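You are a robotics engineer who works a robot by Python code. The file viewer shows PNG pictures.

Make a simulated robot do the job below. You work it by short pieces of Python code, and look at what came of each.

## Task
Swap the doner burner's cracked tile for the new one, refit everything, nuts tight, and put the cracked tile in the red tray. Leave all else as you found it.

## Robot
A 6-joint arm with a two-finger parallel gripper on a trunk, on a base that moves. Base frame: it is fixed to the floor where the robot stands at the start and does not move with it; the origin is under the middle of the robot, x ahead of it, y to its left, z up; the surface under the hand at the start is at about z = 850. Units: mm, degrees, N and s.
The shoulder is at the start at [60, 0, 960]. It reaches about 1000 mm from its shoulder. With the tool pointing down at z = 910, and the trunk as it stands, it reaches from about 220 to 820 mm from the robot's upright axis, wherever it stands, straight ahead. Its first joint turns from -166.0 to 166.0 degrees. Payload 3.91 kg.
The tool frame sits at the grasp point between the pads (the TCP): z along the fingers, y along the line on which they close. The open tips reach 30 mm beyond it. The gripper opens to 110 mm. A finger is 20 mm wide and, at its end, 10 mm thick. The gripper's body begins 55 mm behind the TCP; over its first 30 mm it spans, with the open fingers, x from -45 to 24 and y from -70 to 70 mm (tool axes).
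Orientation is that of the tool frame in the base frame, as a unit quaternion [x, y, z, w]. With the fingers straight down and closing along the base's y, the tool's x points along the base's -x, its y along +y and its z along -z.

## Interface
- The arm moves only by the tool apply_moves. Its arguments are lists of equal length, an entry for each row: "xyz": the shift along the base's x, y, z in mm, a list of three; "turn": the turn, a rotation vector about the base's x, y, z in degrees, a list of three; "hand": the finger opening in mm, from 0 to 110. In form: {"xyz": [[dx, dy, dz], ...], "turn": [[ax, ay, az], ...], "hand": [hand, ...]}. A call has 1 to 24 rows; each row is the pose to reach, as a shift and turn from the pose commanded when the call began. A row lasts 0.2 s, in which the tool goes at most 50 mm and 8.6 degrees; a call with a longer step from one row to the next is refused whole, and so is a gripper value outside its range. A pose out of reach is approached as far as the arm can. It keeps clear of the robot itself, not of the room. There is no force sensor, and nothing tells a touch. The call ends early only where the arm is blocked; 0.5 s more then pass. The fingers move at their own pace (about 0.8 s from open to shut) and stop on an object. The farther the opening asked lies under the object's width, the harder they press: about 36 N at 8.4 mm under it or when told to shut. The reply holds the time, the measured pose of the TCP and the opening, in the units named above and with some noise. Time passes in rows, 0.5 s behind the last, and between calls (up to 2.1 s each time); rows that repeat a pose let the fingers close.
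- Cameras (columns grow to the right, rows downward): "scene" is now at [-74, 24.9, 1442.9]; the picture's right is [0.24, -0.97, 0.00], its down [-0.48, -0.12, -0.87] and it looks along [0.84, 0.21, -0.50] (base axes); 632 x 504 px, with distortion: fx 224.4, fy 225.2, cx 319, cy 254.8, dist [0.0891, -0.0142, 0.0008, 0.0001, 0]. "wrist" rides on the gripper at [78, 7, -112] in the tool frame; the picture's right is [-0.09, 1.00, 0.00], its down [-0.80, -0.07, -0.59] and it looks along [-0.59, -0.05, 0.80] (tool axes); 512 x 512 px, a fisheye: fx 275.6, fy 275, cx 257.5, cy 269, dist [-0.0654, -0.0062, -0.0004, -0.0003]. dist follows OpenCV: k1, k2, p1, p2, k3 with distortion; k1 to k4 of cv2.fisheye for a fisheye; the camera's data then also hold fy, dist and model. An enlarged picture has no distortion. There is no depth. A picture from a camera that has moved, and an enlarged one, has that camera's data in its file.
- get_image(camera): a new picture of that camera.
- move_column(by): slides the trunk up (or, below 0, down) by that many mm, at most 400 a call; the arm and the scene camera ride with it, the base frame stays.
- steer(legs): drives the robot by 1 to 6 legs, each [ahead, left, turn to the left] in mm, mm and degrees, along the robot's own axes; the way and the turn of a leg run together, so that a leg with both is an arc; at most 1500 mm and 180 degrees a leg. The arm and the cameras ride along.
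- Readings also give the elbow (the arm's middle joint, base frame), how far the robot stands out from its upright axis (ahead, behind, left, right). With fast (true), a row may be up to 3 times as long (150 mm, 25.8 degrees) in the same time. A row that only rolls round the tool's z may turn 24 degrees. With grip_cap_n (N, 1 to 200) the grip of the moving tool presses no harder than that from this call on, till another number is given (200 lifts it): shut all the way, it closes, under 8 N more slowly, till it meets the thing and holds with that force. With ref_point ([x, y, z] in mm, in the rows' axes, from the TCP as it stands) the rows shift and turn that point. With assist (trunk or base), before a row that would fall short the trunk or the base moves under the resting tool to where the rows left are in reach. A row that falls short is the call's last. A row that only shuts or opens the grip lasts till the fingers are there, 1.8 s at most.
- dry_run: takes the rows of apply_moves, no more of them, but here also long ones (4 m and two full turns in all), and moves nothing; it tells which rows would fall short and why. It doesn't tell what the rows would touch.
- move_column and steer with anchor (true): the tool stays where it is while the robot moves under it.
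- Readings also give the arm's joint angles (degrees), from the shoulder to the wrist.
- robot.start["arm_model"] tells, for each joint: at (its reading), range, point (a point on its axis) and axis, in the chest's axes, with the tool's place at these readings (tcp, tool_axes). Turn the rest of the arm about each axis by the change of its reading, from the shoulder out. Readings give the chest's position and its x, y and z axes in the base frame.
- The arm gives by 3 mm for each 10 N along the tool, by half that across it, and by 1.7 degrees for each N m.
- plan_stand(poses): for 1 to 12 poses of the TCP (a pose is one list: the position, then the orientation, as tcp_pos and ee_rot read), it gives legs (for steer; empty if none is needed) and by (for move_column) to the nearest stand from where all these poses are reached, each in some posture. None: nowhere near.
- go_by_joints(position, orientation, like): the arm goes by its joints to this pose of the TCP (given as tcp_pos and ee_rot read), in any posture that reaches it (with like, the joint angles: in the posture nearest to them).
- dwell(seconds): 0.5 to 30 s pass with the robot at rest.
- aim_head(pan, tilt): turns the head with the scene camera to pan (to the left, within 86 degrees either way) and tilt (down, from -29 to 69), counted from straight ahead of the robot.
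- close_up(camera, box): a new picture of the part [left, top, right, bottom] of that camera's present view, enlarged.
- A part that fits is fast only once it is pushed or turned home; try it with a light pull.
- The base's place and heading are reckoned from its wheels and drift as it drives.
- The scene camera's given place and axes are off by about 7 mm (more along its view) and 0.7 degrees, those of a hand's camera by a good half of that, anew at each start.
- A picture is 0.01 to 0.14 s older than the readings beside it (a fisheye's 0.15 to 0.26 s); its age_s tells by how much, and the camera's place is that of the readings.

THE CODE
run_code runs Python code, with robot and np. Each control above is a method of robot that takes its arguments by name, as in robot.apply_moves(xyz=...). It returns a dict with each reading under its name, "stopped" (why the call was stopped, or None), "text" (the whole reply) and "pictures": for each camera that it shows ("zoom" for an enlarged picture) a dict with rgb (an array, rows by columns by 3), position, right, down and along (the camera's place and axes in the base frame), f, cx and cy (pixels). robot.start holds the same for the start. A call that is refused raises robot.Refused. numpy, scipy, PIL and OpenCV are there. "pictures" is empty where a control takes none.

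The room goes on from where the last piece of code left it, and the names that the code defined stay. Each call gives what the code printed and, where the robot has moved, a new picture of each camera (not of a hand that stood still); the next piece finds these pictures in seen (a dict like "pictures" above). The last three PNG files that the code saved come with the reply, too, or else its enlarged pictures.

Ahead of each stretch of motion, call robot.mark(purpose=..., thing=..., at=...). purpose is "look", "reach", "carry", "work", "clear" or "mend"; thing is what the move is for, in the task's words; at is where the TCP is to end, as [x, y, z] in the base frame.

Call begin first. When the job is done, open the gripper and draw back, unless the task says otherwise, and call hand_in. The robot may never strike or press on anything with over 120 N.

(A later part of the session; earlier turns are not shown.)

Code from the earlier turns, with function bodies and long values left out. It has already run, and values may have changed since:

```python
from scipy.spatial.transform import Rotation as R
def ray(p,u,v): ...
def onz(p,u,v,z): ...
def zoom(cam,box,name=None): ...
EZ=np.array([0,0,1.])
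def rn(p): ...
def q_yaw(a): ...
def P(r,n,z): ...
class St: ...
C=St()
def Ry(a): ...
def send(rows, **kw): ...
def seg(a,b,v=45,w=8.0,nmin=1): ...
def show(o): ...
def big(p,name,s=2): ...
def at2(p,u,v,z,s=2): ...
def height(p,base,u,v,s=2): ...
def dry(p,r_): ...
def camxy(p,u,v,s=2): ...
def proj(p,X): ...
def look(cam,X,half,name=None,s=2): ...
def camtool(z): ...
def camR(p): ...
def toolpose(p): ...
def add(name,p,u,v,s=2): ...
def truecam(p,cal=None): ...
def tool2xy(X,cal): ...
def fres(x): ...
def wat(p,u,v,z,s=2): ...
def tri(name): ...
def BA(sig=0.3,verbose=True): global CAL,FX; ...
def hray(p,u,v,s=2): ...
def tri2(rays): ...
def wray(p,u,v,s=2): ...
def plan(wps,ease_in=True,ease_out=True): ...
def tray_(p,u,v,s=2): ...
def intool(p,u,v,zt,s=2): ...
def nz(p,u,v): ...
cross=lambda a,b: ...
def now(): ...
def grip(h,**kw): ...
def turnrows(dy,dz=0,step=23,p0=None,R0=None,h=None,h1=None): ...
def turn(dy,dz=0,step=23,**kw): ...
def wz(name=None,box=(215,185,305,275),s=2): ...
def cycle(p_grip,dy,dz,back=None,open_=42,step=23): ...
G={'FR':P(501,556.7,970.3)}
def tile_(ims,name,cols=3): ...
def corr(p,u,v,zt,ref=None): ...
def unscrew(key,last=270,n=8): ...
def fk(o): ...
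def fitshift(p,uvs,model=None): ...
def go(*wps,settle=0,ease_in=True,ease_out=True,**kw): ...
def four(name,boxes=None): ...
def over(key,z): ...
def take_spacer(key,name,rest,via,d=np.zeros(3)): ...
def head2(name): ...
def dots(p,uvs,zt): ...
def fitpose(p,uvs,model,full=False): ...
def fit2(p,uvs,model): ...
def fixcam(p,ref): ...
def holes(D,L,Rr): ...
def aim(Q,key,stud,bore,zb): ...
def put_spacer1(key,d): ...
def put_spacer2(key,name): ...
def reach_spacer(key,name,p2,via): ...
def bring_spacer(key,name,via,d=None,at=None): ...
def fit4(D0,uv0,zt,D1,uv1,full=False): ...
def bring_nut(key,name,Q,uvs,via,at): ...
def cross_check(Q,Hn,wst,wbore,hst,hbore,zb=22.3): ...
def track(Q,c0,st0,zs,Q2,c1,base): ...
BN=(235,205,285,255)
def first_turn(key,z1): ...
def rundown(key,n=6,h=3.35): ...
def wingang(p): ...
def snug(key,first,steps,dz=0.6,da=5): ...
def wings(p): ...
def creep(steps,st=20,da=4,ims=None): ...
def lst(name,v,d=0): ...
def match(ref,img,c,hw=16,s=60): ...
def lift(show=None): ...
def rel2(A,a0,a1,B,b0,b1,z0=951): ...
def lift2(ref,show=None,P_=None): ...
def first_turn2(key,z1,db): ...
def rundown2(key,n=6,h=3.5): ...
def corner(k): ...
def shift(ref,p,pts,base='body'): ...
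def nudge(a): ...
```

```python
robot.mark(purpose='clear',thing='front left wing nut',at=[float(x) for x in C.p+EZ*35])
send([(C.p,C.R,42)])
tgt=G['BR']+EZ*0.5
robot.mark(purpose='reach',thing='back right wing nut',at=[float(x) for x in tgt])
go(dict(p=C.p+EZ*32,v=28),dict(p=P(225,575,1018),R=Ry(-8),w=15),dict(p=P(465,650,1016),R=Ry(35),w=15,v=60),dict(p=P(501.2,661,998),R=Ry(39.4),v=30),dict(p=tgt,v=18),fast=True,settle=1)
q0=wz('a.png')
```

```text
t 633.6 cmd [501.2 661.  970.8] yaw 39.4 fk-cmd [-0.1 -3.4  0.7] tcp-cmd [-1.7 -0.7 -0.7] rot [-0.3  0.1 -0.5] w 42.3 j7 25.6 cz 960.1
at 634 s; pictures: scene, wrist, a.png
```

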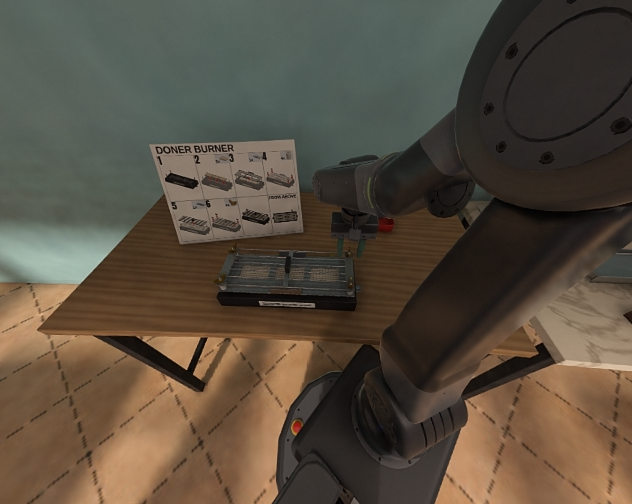

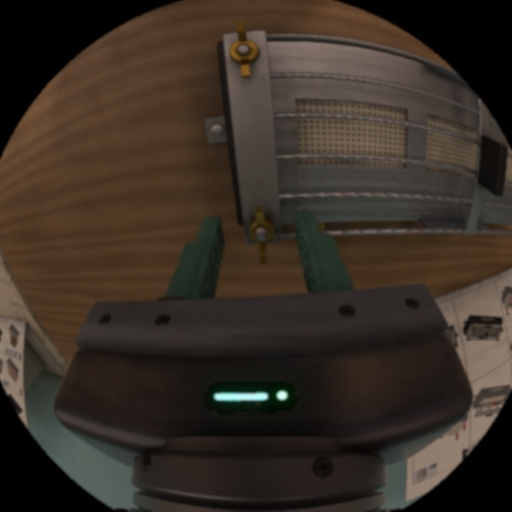

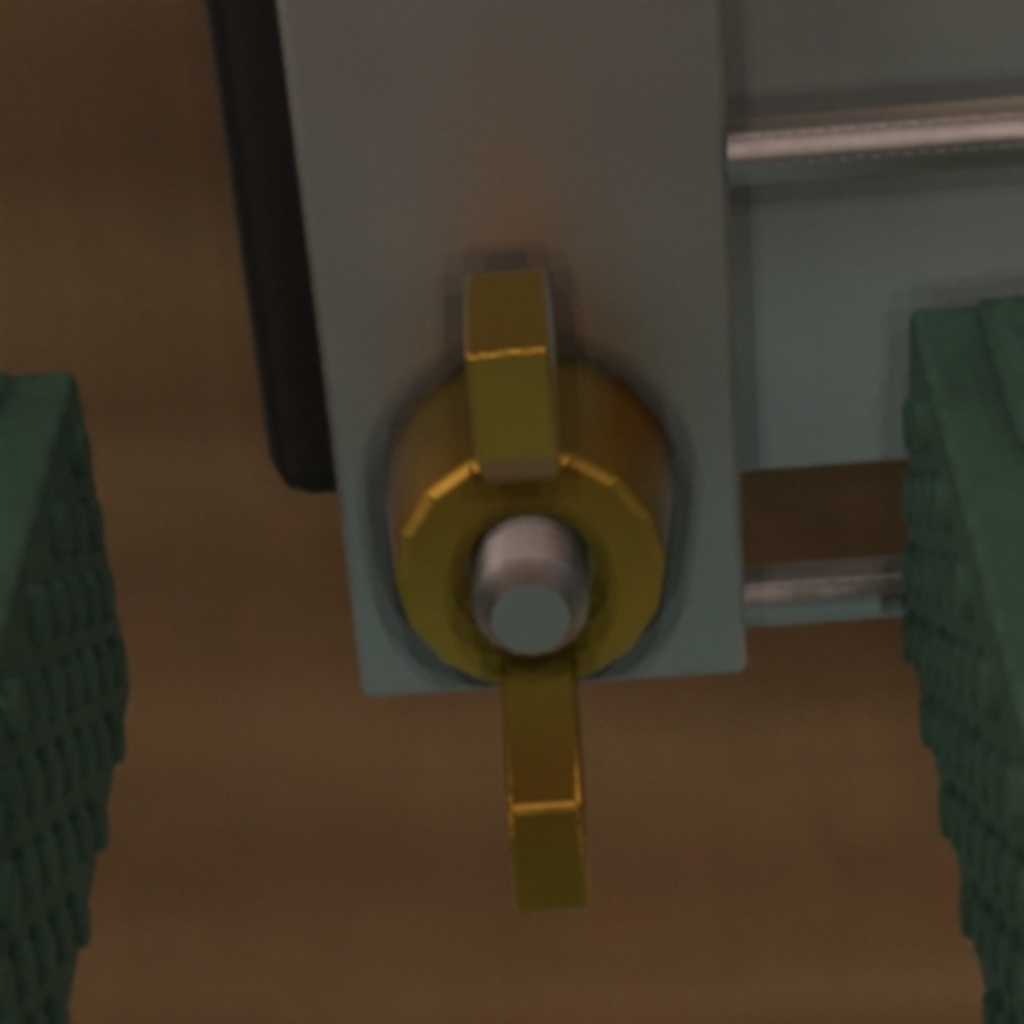

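```python
p0=C.p+P(-0.8,0,0)
robot.mark(purpose='work',thing='back right wing nut',at=[float(x) for x in p0])
send([(p0,C.R,36),(p0,C.R,4)]+[(p0,R.from_euler('z',-t*21,degrees=True)*C.R,4) for t in (.38,.75,.97,1,1)]);now()
q2=wz('a.png');print(wings(wz(box=BN)))
```

```text
t 636.1 cmd [500.4 661.  970.8] yaw 18.4 fk-cmd [-0.3 -2.5  1.2] tcp-cmd [-2.2 -0.9  0.9] rot [-0.2  0.1  0.2] w 14.0 j7 46.1 cz 960.1 
[ nan 19.9]
at 636 s; pictures: scene, wrist, a.png
```

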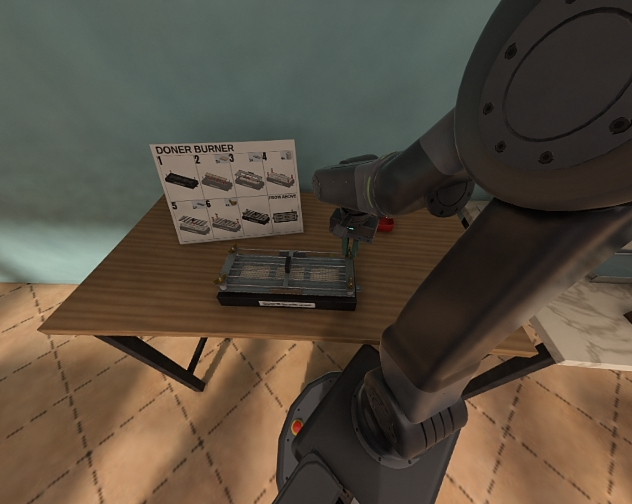

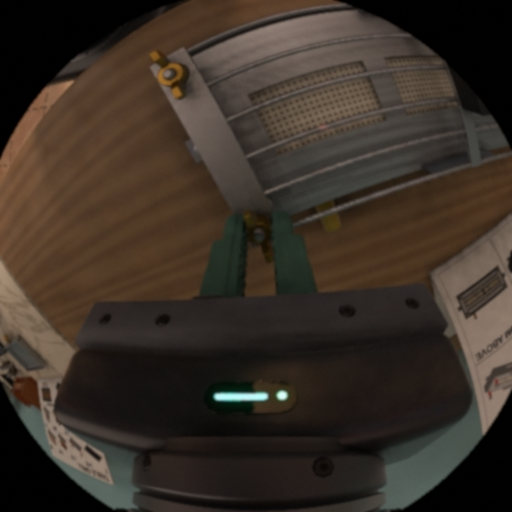

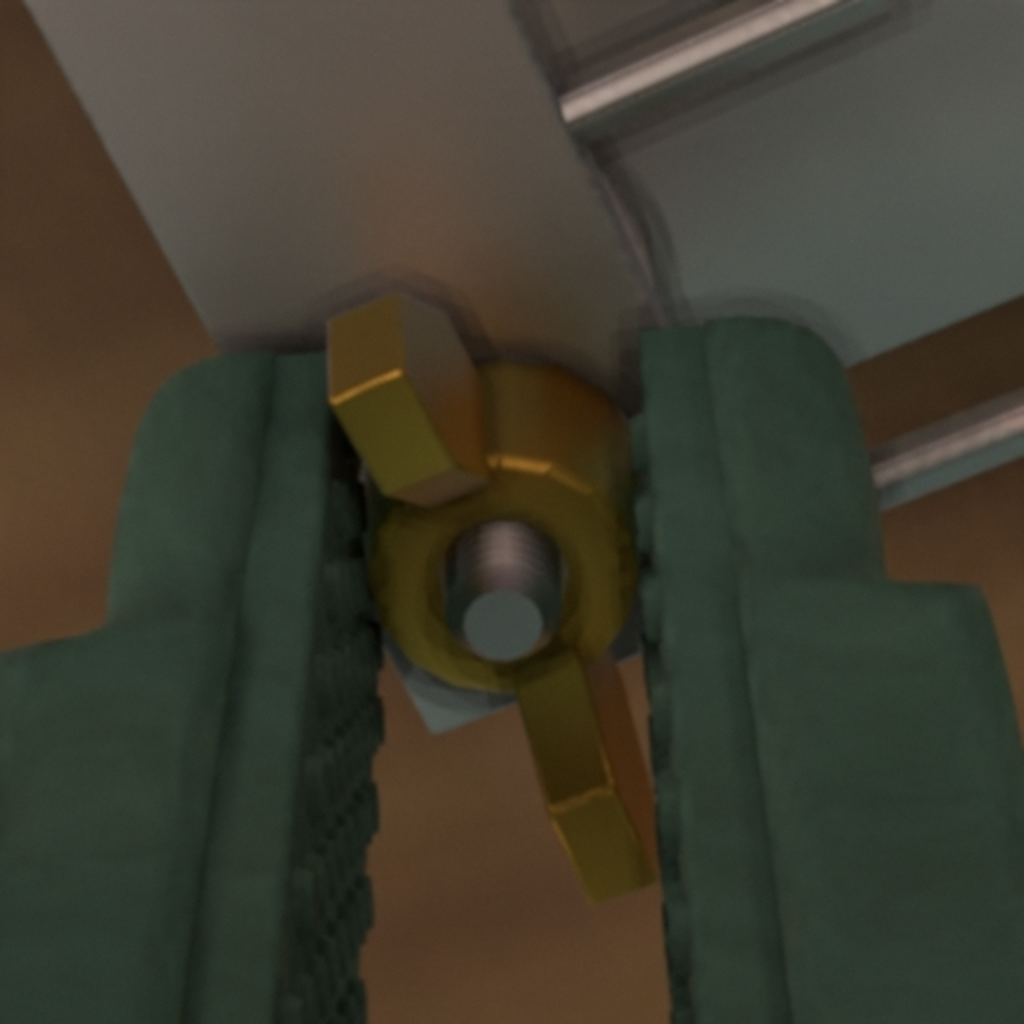

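```python
robot.mark(purpose='clear',thing='back right wing nut',at=[float(x) for x in C.p+EZ*30])
send([(C.p,C.R,42)])
tgt=P(500.6,557.2,970.7)
robot.mark(purpose='reach',thing='front right wing nut',at=[float(x) for x in tgt])
go(dict(p=C.p+EZ*28,v=25),dict(p=P(500.5,610,1006),R=Ry(30),v=35),dict(p=P(500.6,559,996),R=Ry(39.4),v=35),dict(p=tgt,v=16),settle=1)
q0=wz('a.png')
```

```text
t 639.0 cmd [500.6 557.2 970.7] yaw 39.4 fk-cmd [-1.  -2.1  0.1] tcp-cmd [-1.7  0.2 -1.3] rot [-0.1 -0.  -0. ] w 42.1 j7 35.8 cz 960.1
at 639 s; pictures: scene, wrist, a.png
```

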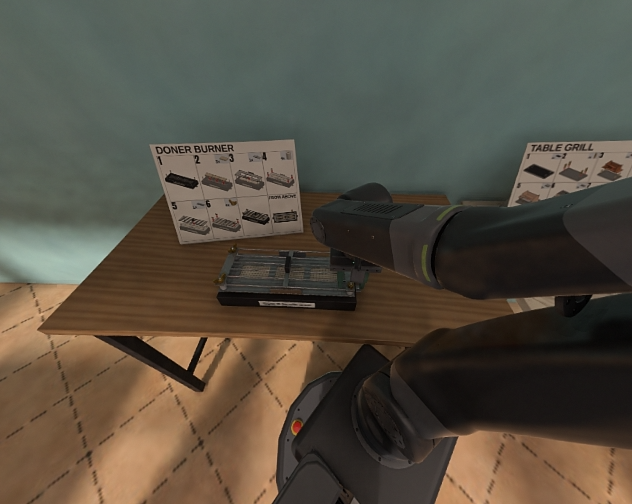

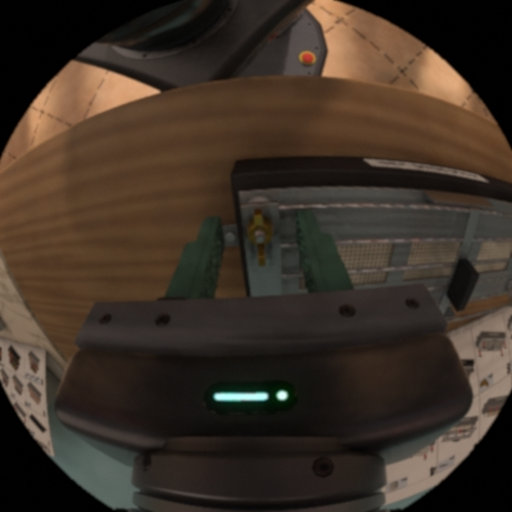

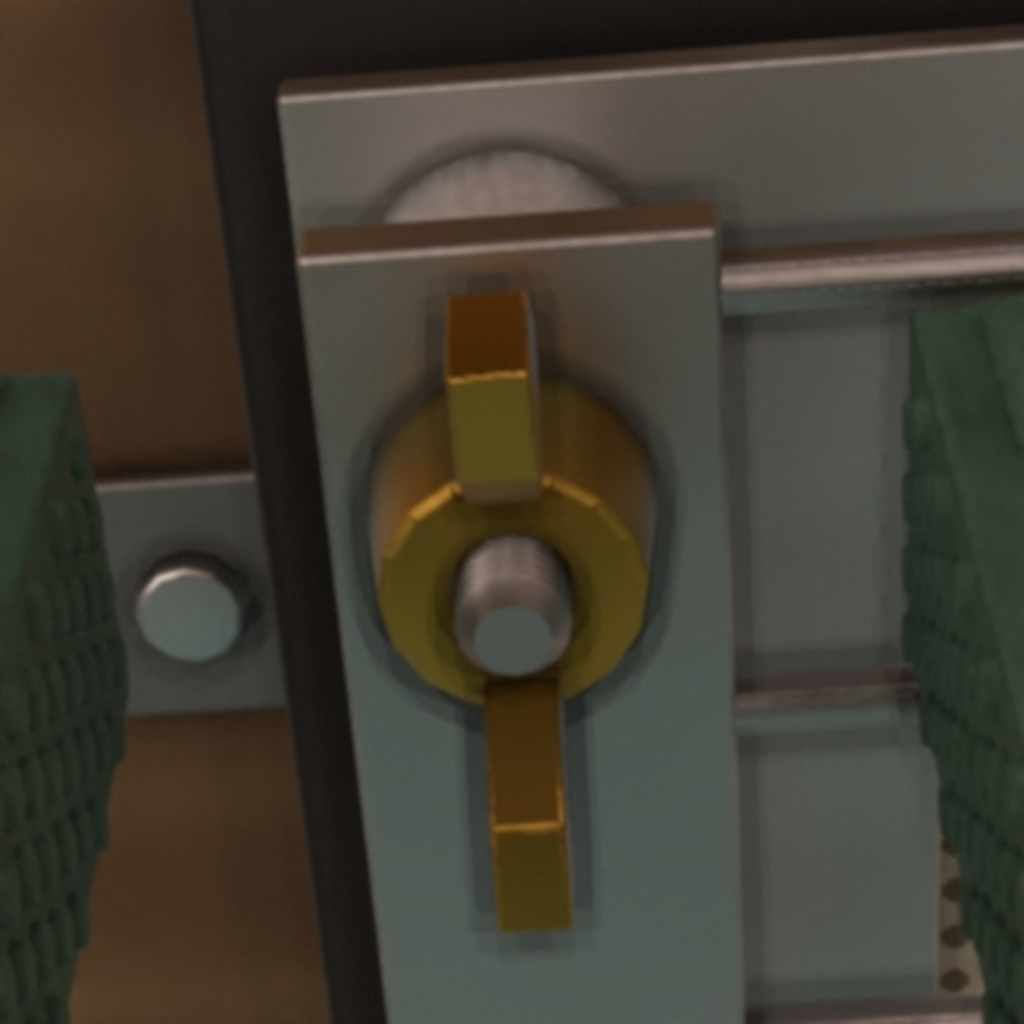

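```python
p0=C.p+P(-0.2,0.3,0)
robot.mark(purpose='work',thing='front right wing nut',at=[float(x) for x in p0])
send([(p0,C.R,36),(p0,C.R,4)]+[(p0,R.from_euler('z',-t*23,degrees=True)*C.R,4) for t in (.36,.72,.97,1,1)]);now()
q2=wz('a.png');print(wings(wz(box=BN)))
```

```text
t 641.4 cmd [500.4 557.5 970.7] yaw 16.4 fk-cmd [-0.4 -2.6  0.4] tcp-cmd [-2.  -1.1  0.2] rot [-0.2 -0.   0.3] w 13.4 j7 58.6 cz 960.5 
[9.  5.6]
at 641 s; pictures: scene, wrist, a.png
```

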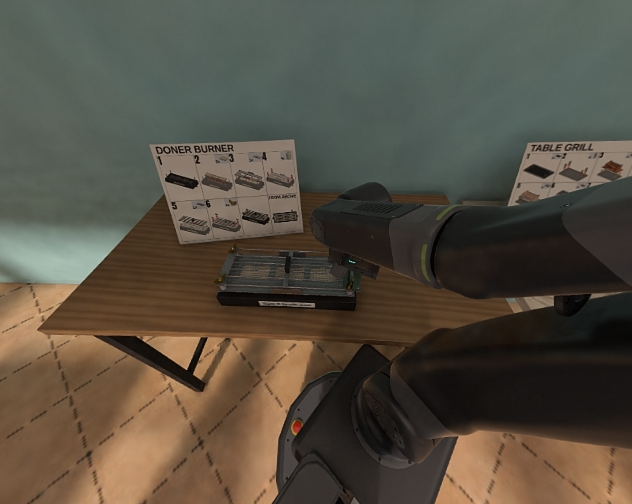

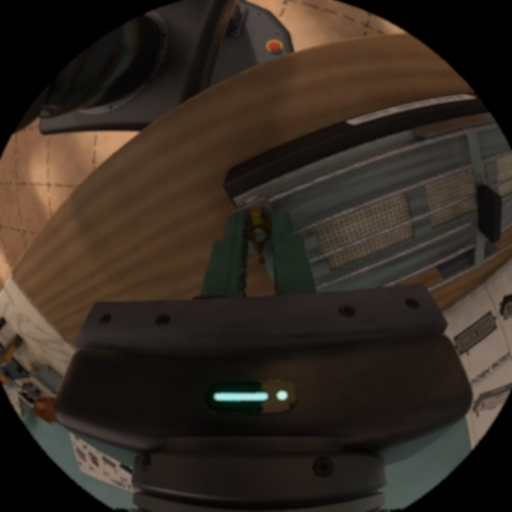

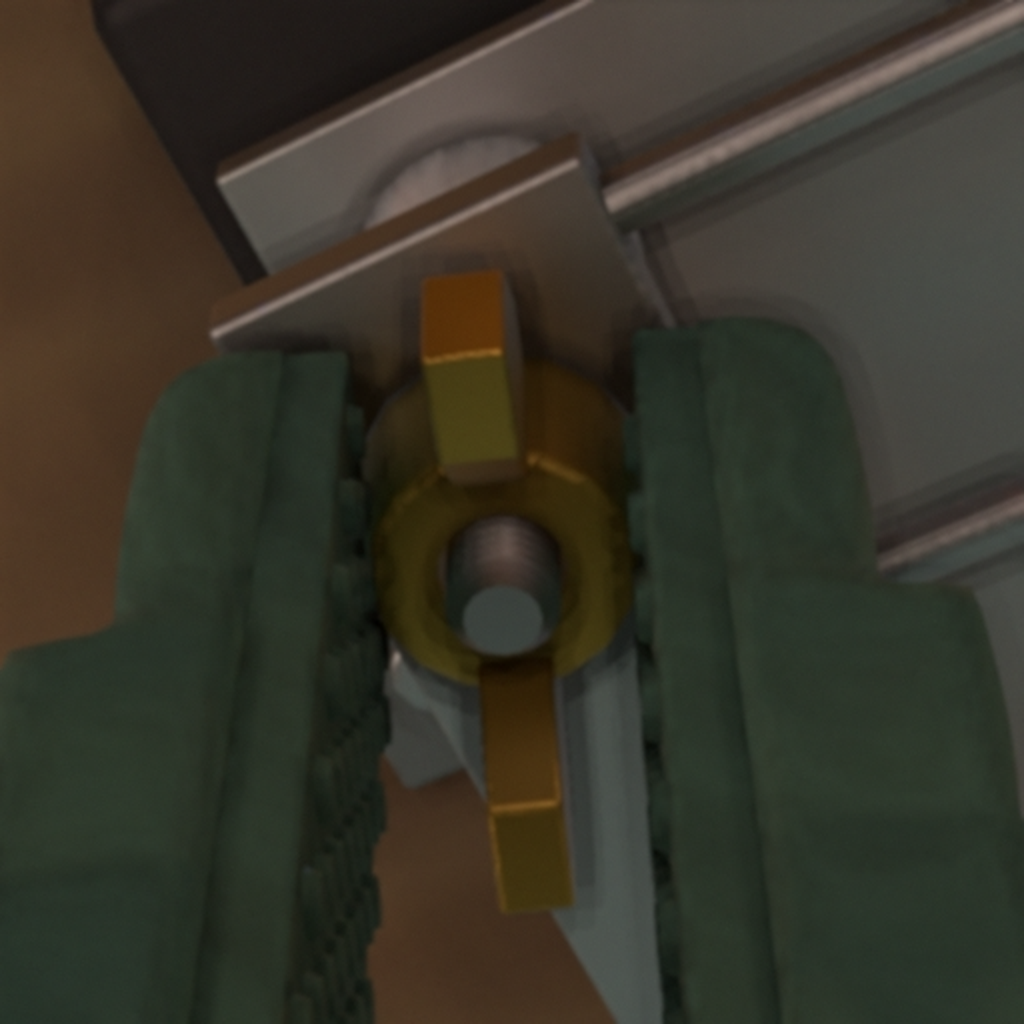

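```python
send([(C.p,R.from_euler('z',-t*25,degrees=True)*C.R,4) for t in (.45,.85,1,1)]);now()
q2=wz('a.png');print(wings(wz(box=BN)))
```

```text
t 642.5 cmd [500.4 557.5 970.7] yaw -8.6 fk-cmd [-0.4 -2.3  1.3] tcp-cmd [-1.8 -1.2  0.7] rot [0.  0.3 0.1] w 13.9 j7 83.0 cz 960.5 
[24.3 17.7]
at 643 s; pictures: scene, wrist, a.png
```

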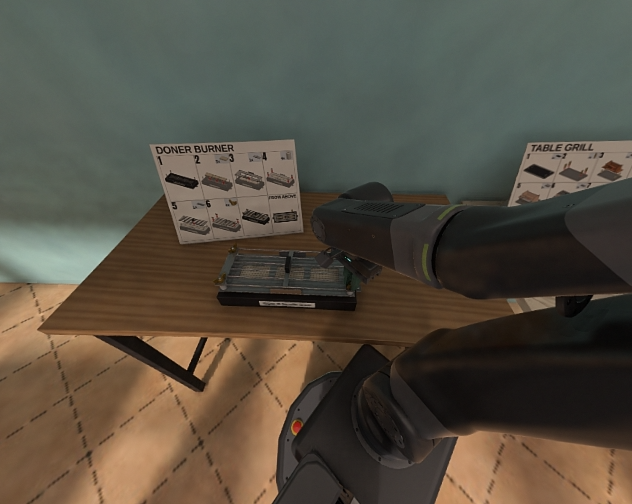

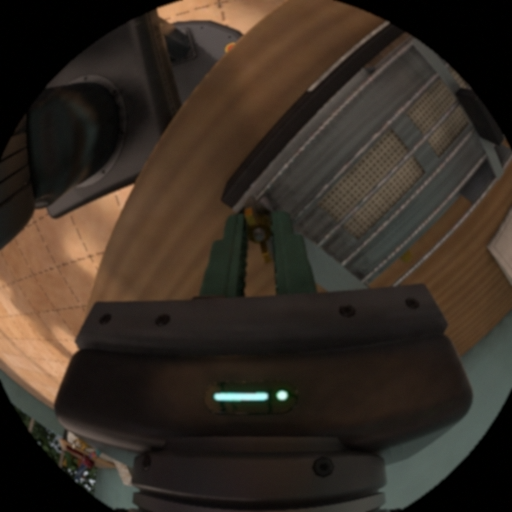

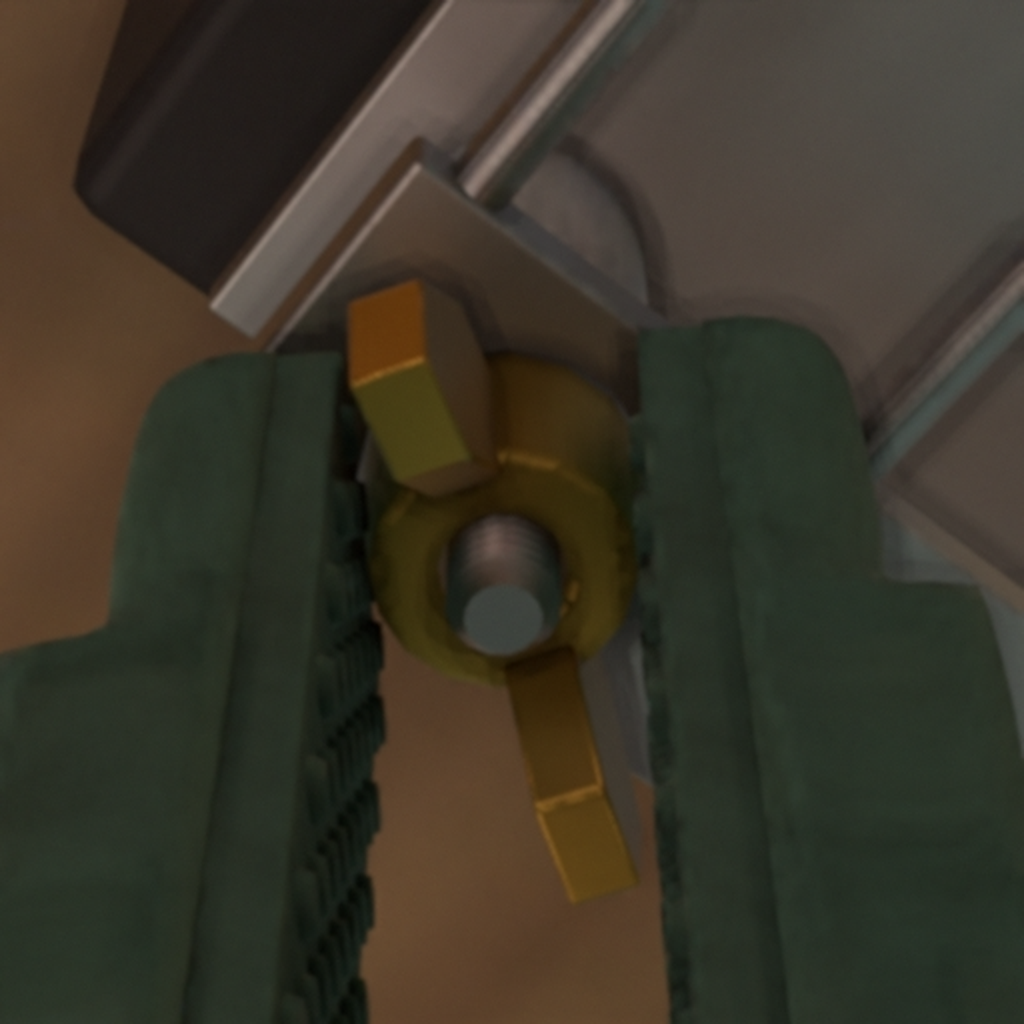

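```python
end=P(600,640,1090)
robot.mark(purpose='clear',thing='front right wing nut',at=[float(x) for x in end])
send([(C.p,C.R,42)])
go(dict(p=C.p+EZ*35,v=28),dict(p=P(530,585,1055),R=Ry(0),h=60),dict(p=end,R=Ry(10),h=70),settle=0)
z=zoom('scene',[205,235,370,315]);big(z,'a.png')
z2=zoom('scene',[335,180,410,240]);big(z2,'b.png')
z3=zoom('scene',[235,250,340,295]);big(z3,'c.png')
```

```text
t 645.3 cmd [ 600.  640. 1090.] yaw 10.0 fk-cmd [ 0.2 -3.1  1.5] tcp-cmd [-0.7 -0.8  1. ] rot [ 0.1  0.1 -0.1] w 70.1 j7 39.0 cz 960.5
at 645 s; pictures: scene, wrist, a.png, b.png, c.png
```

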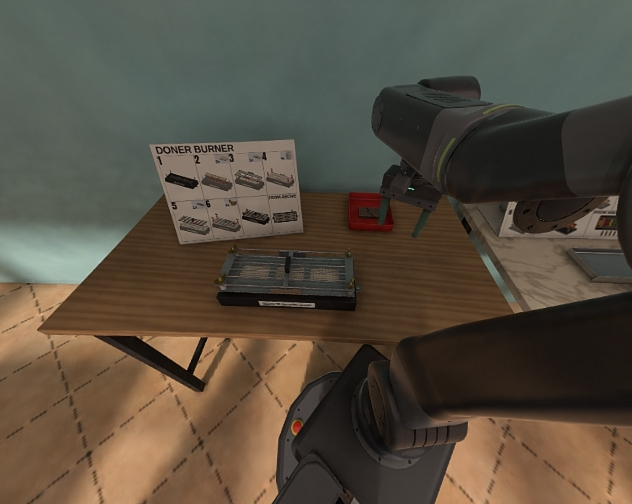

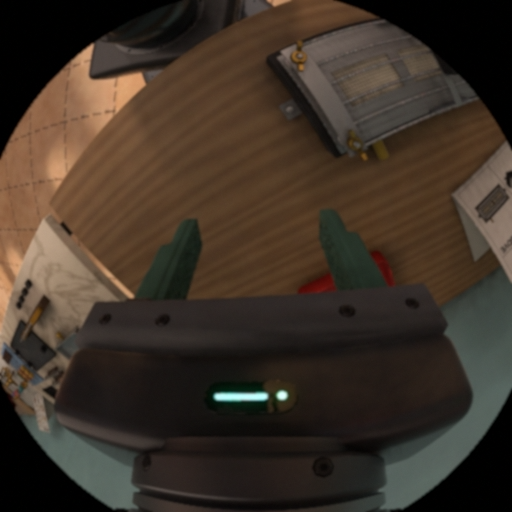

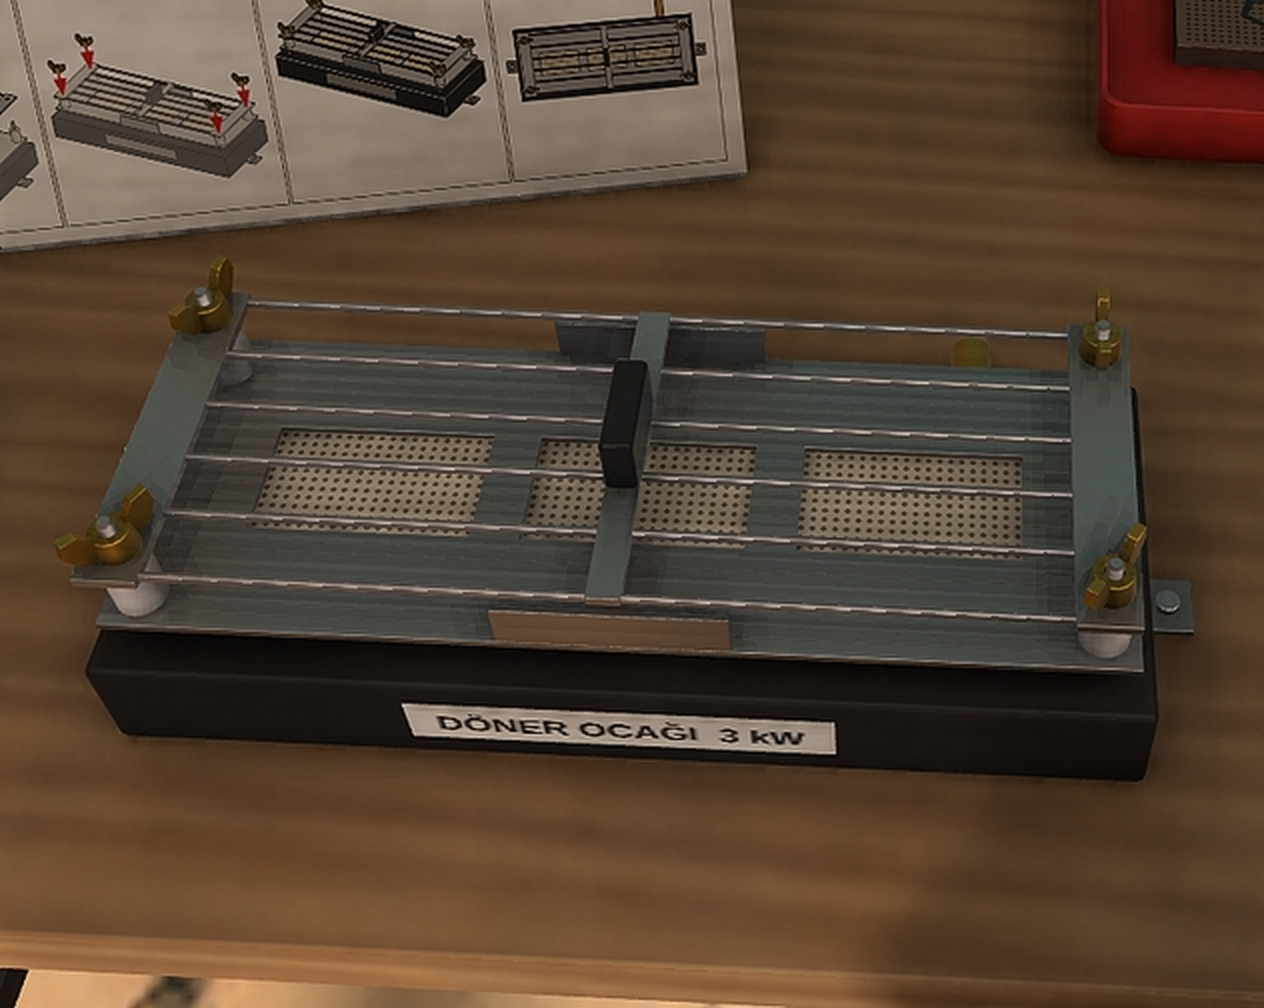

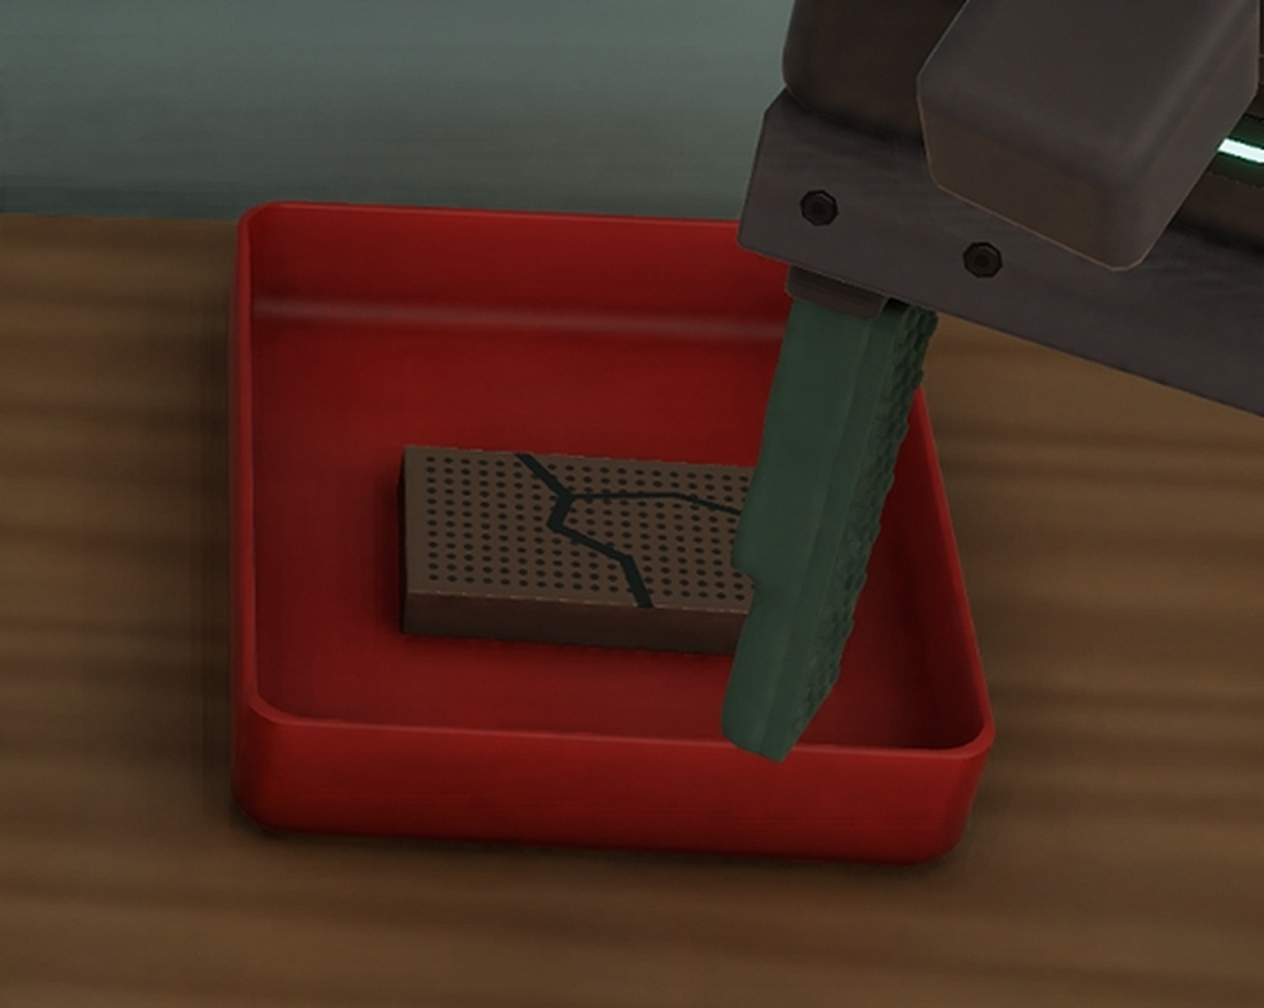

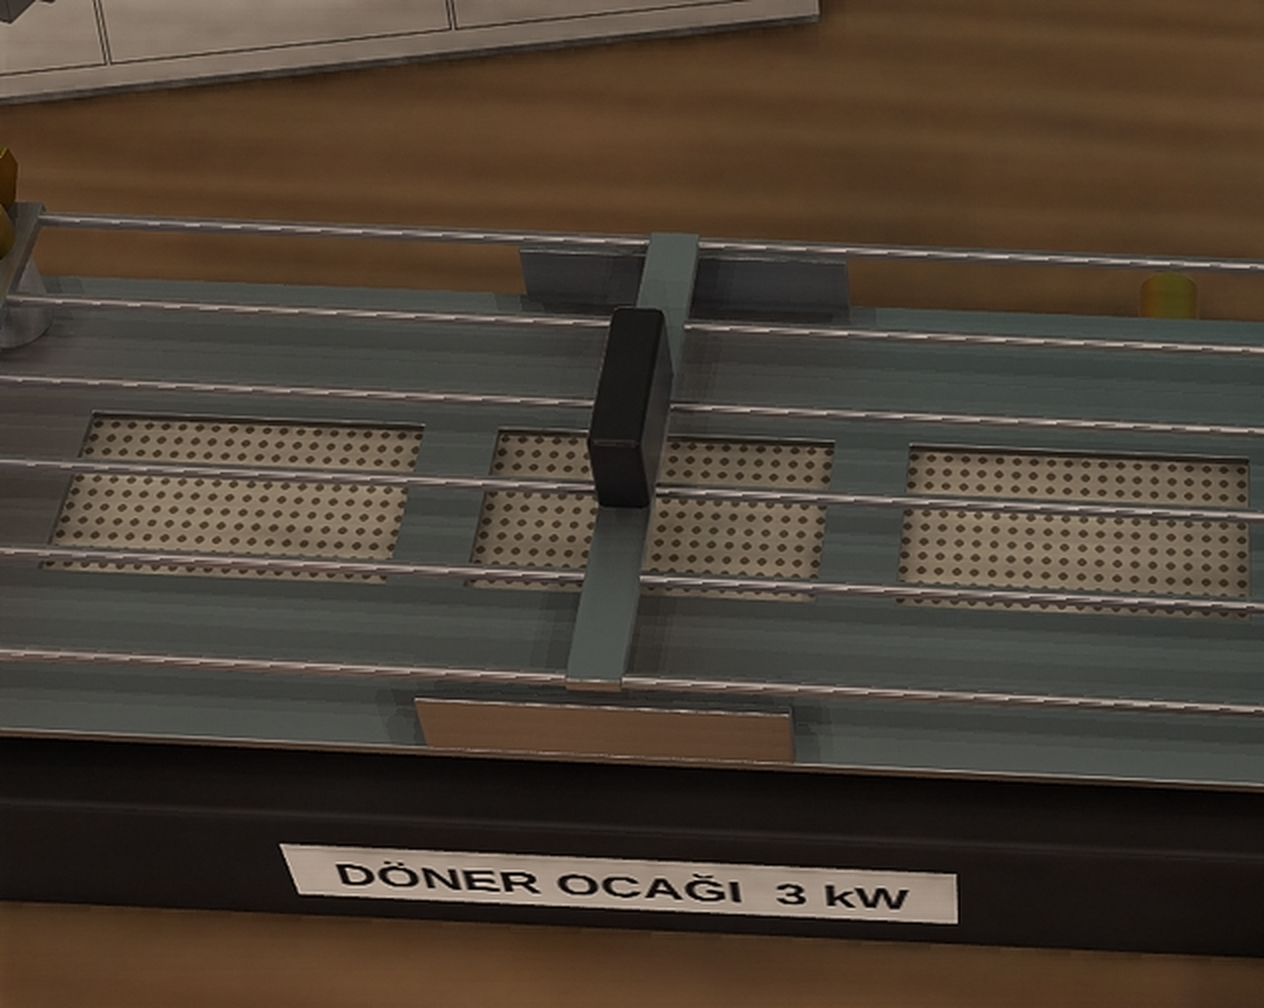

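Request:
hand_in()

```text
Handed in.
```

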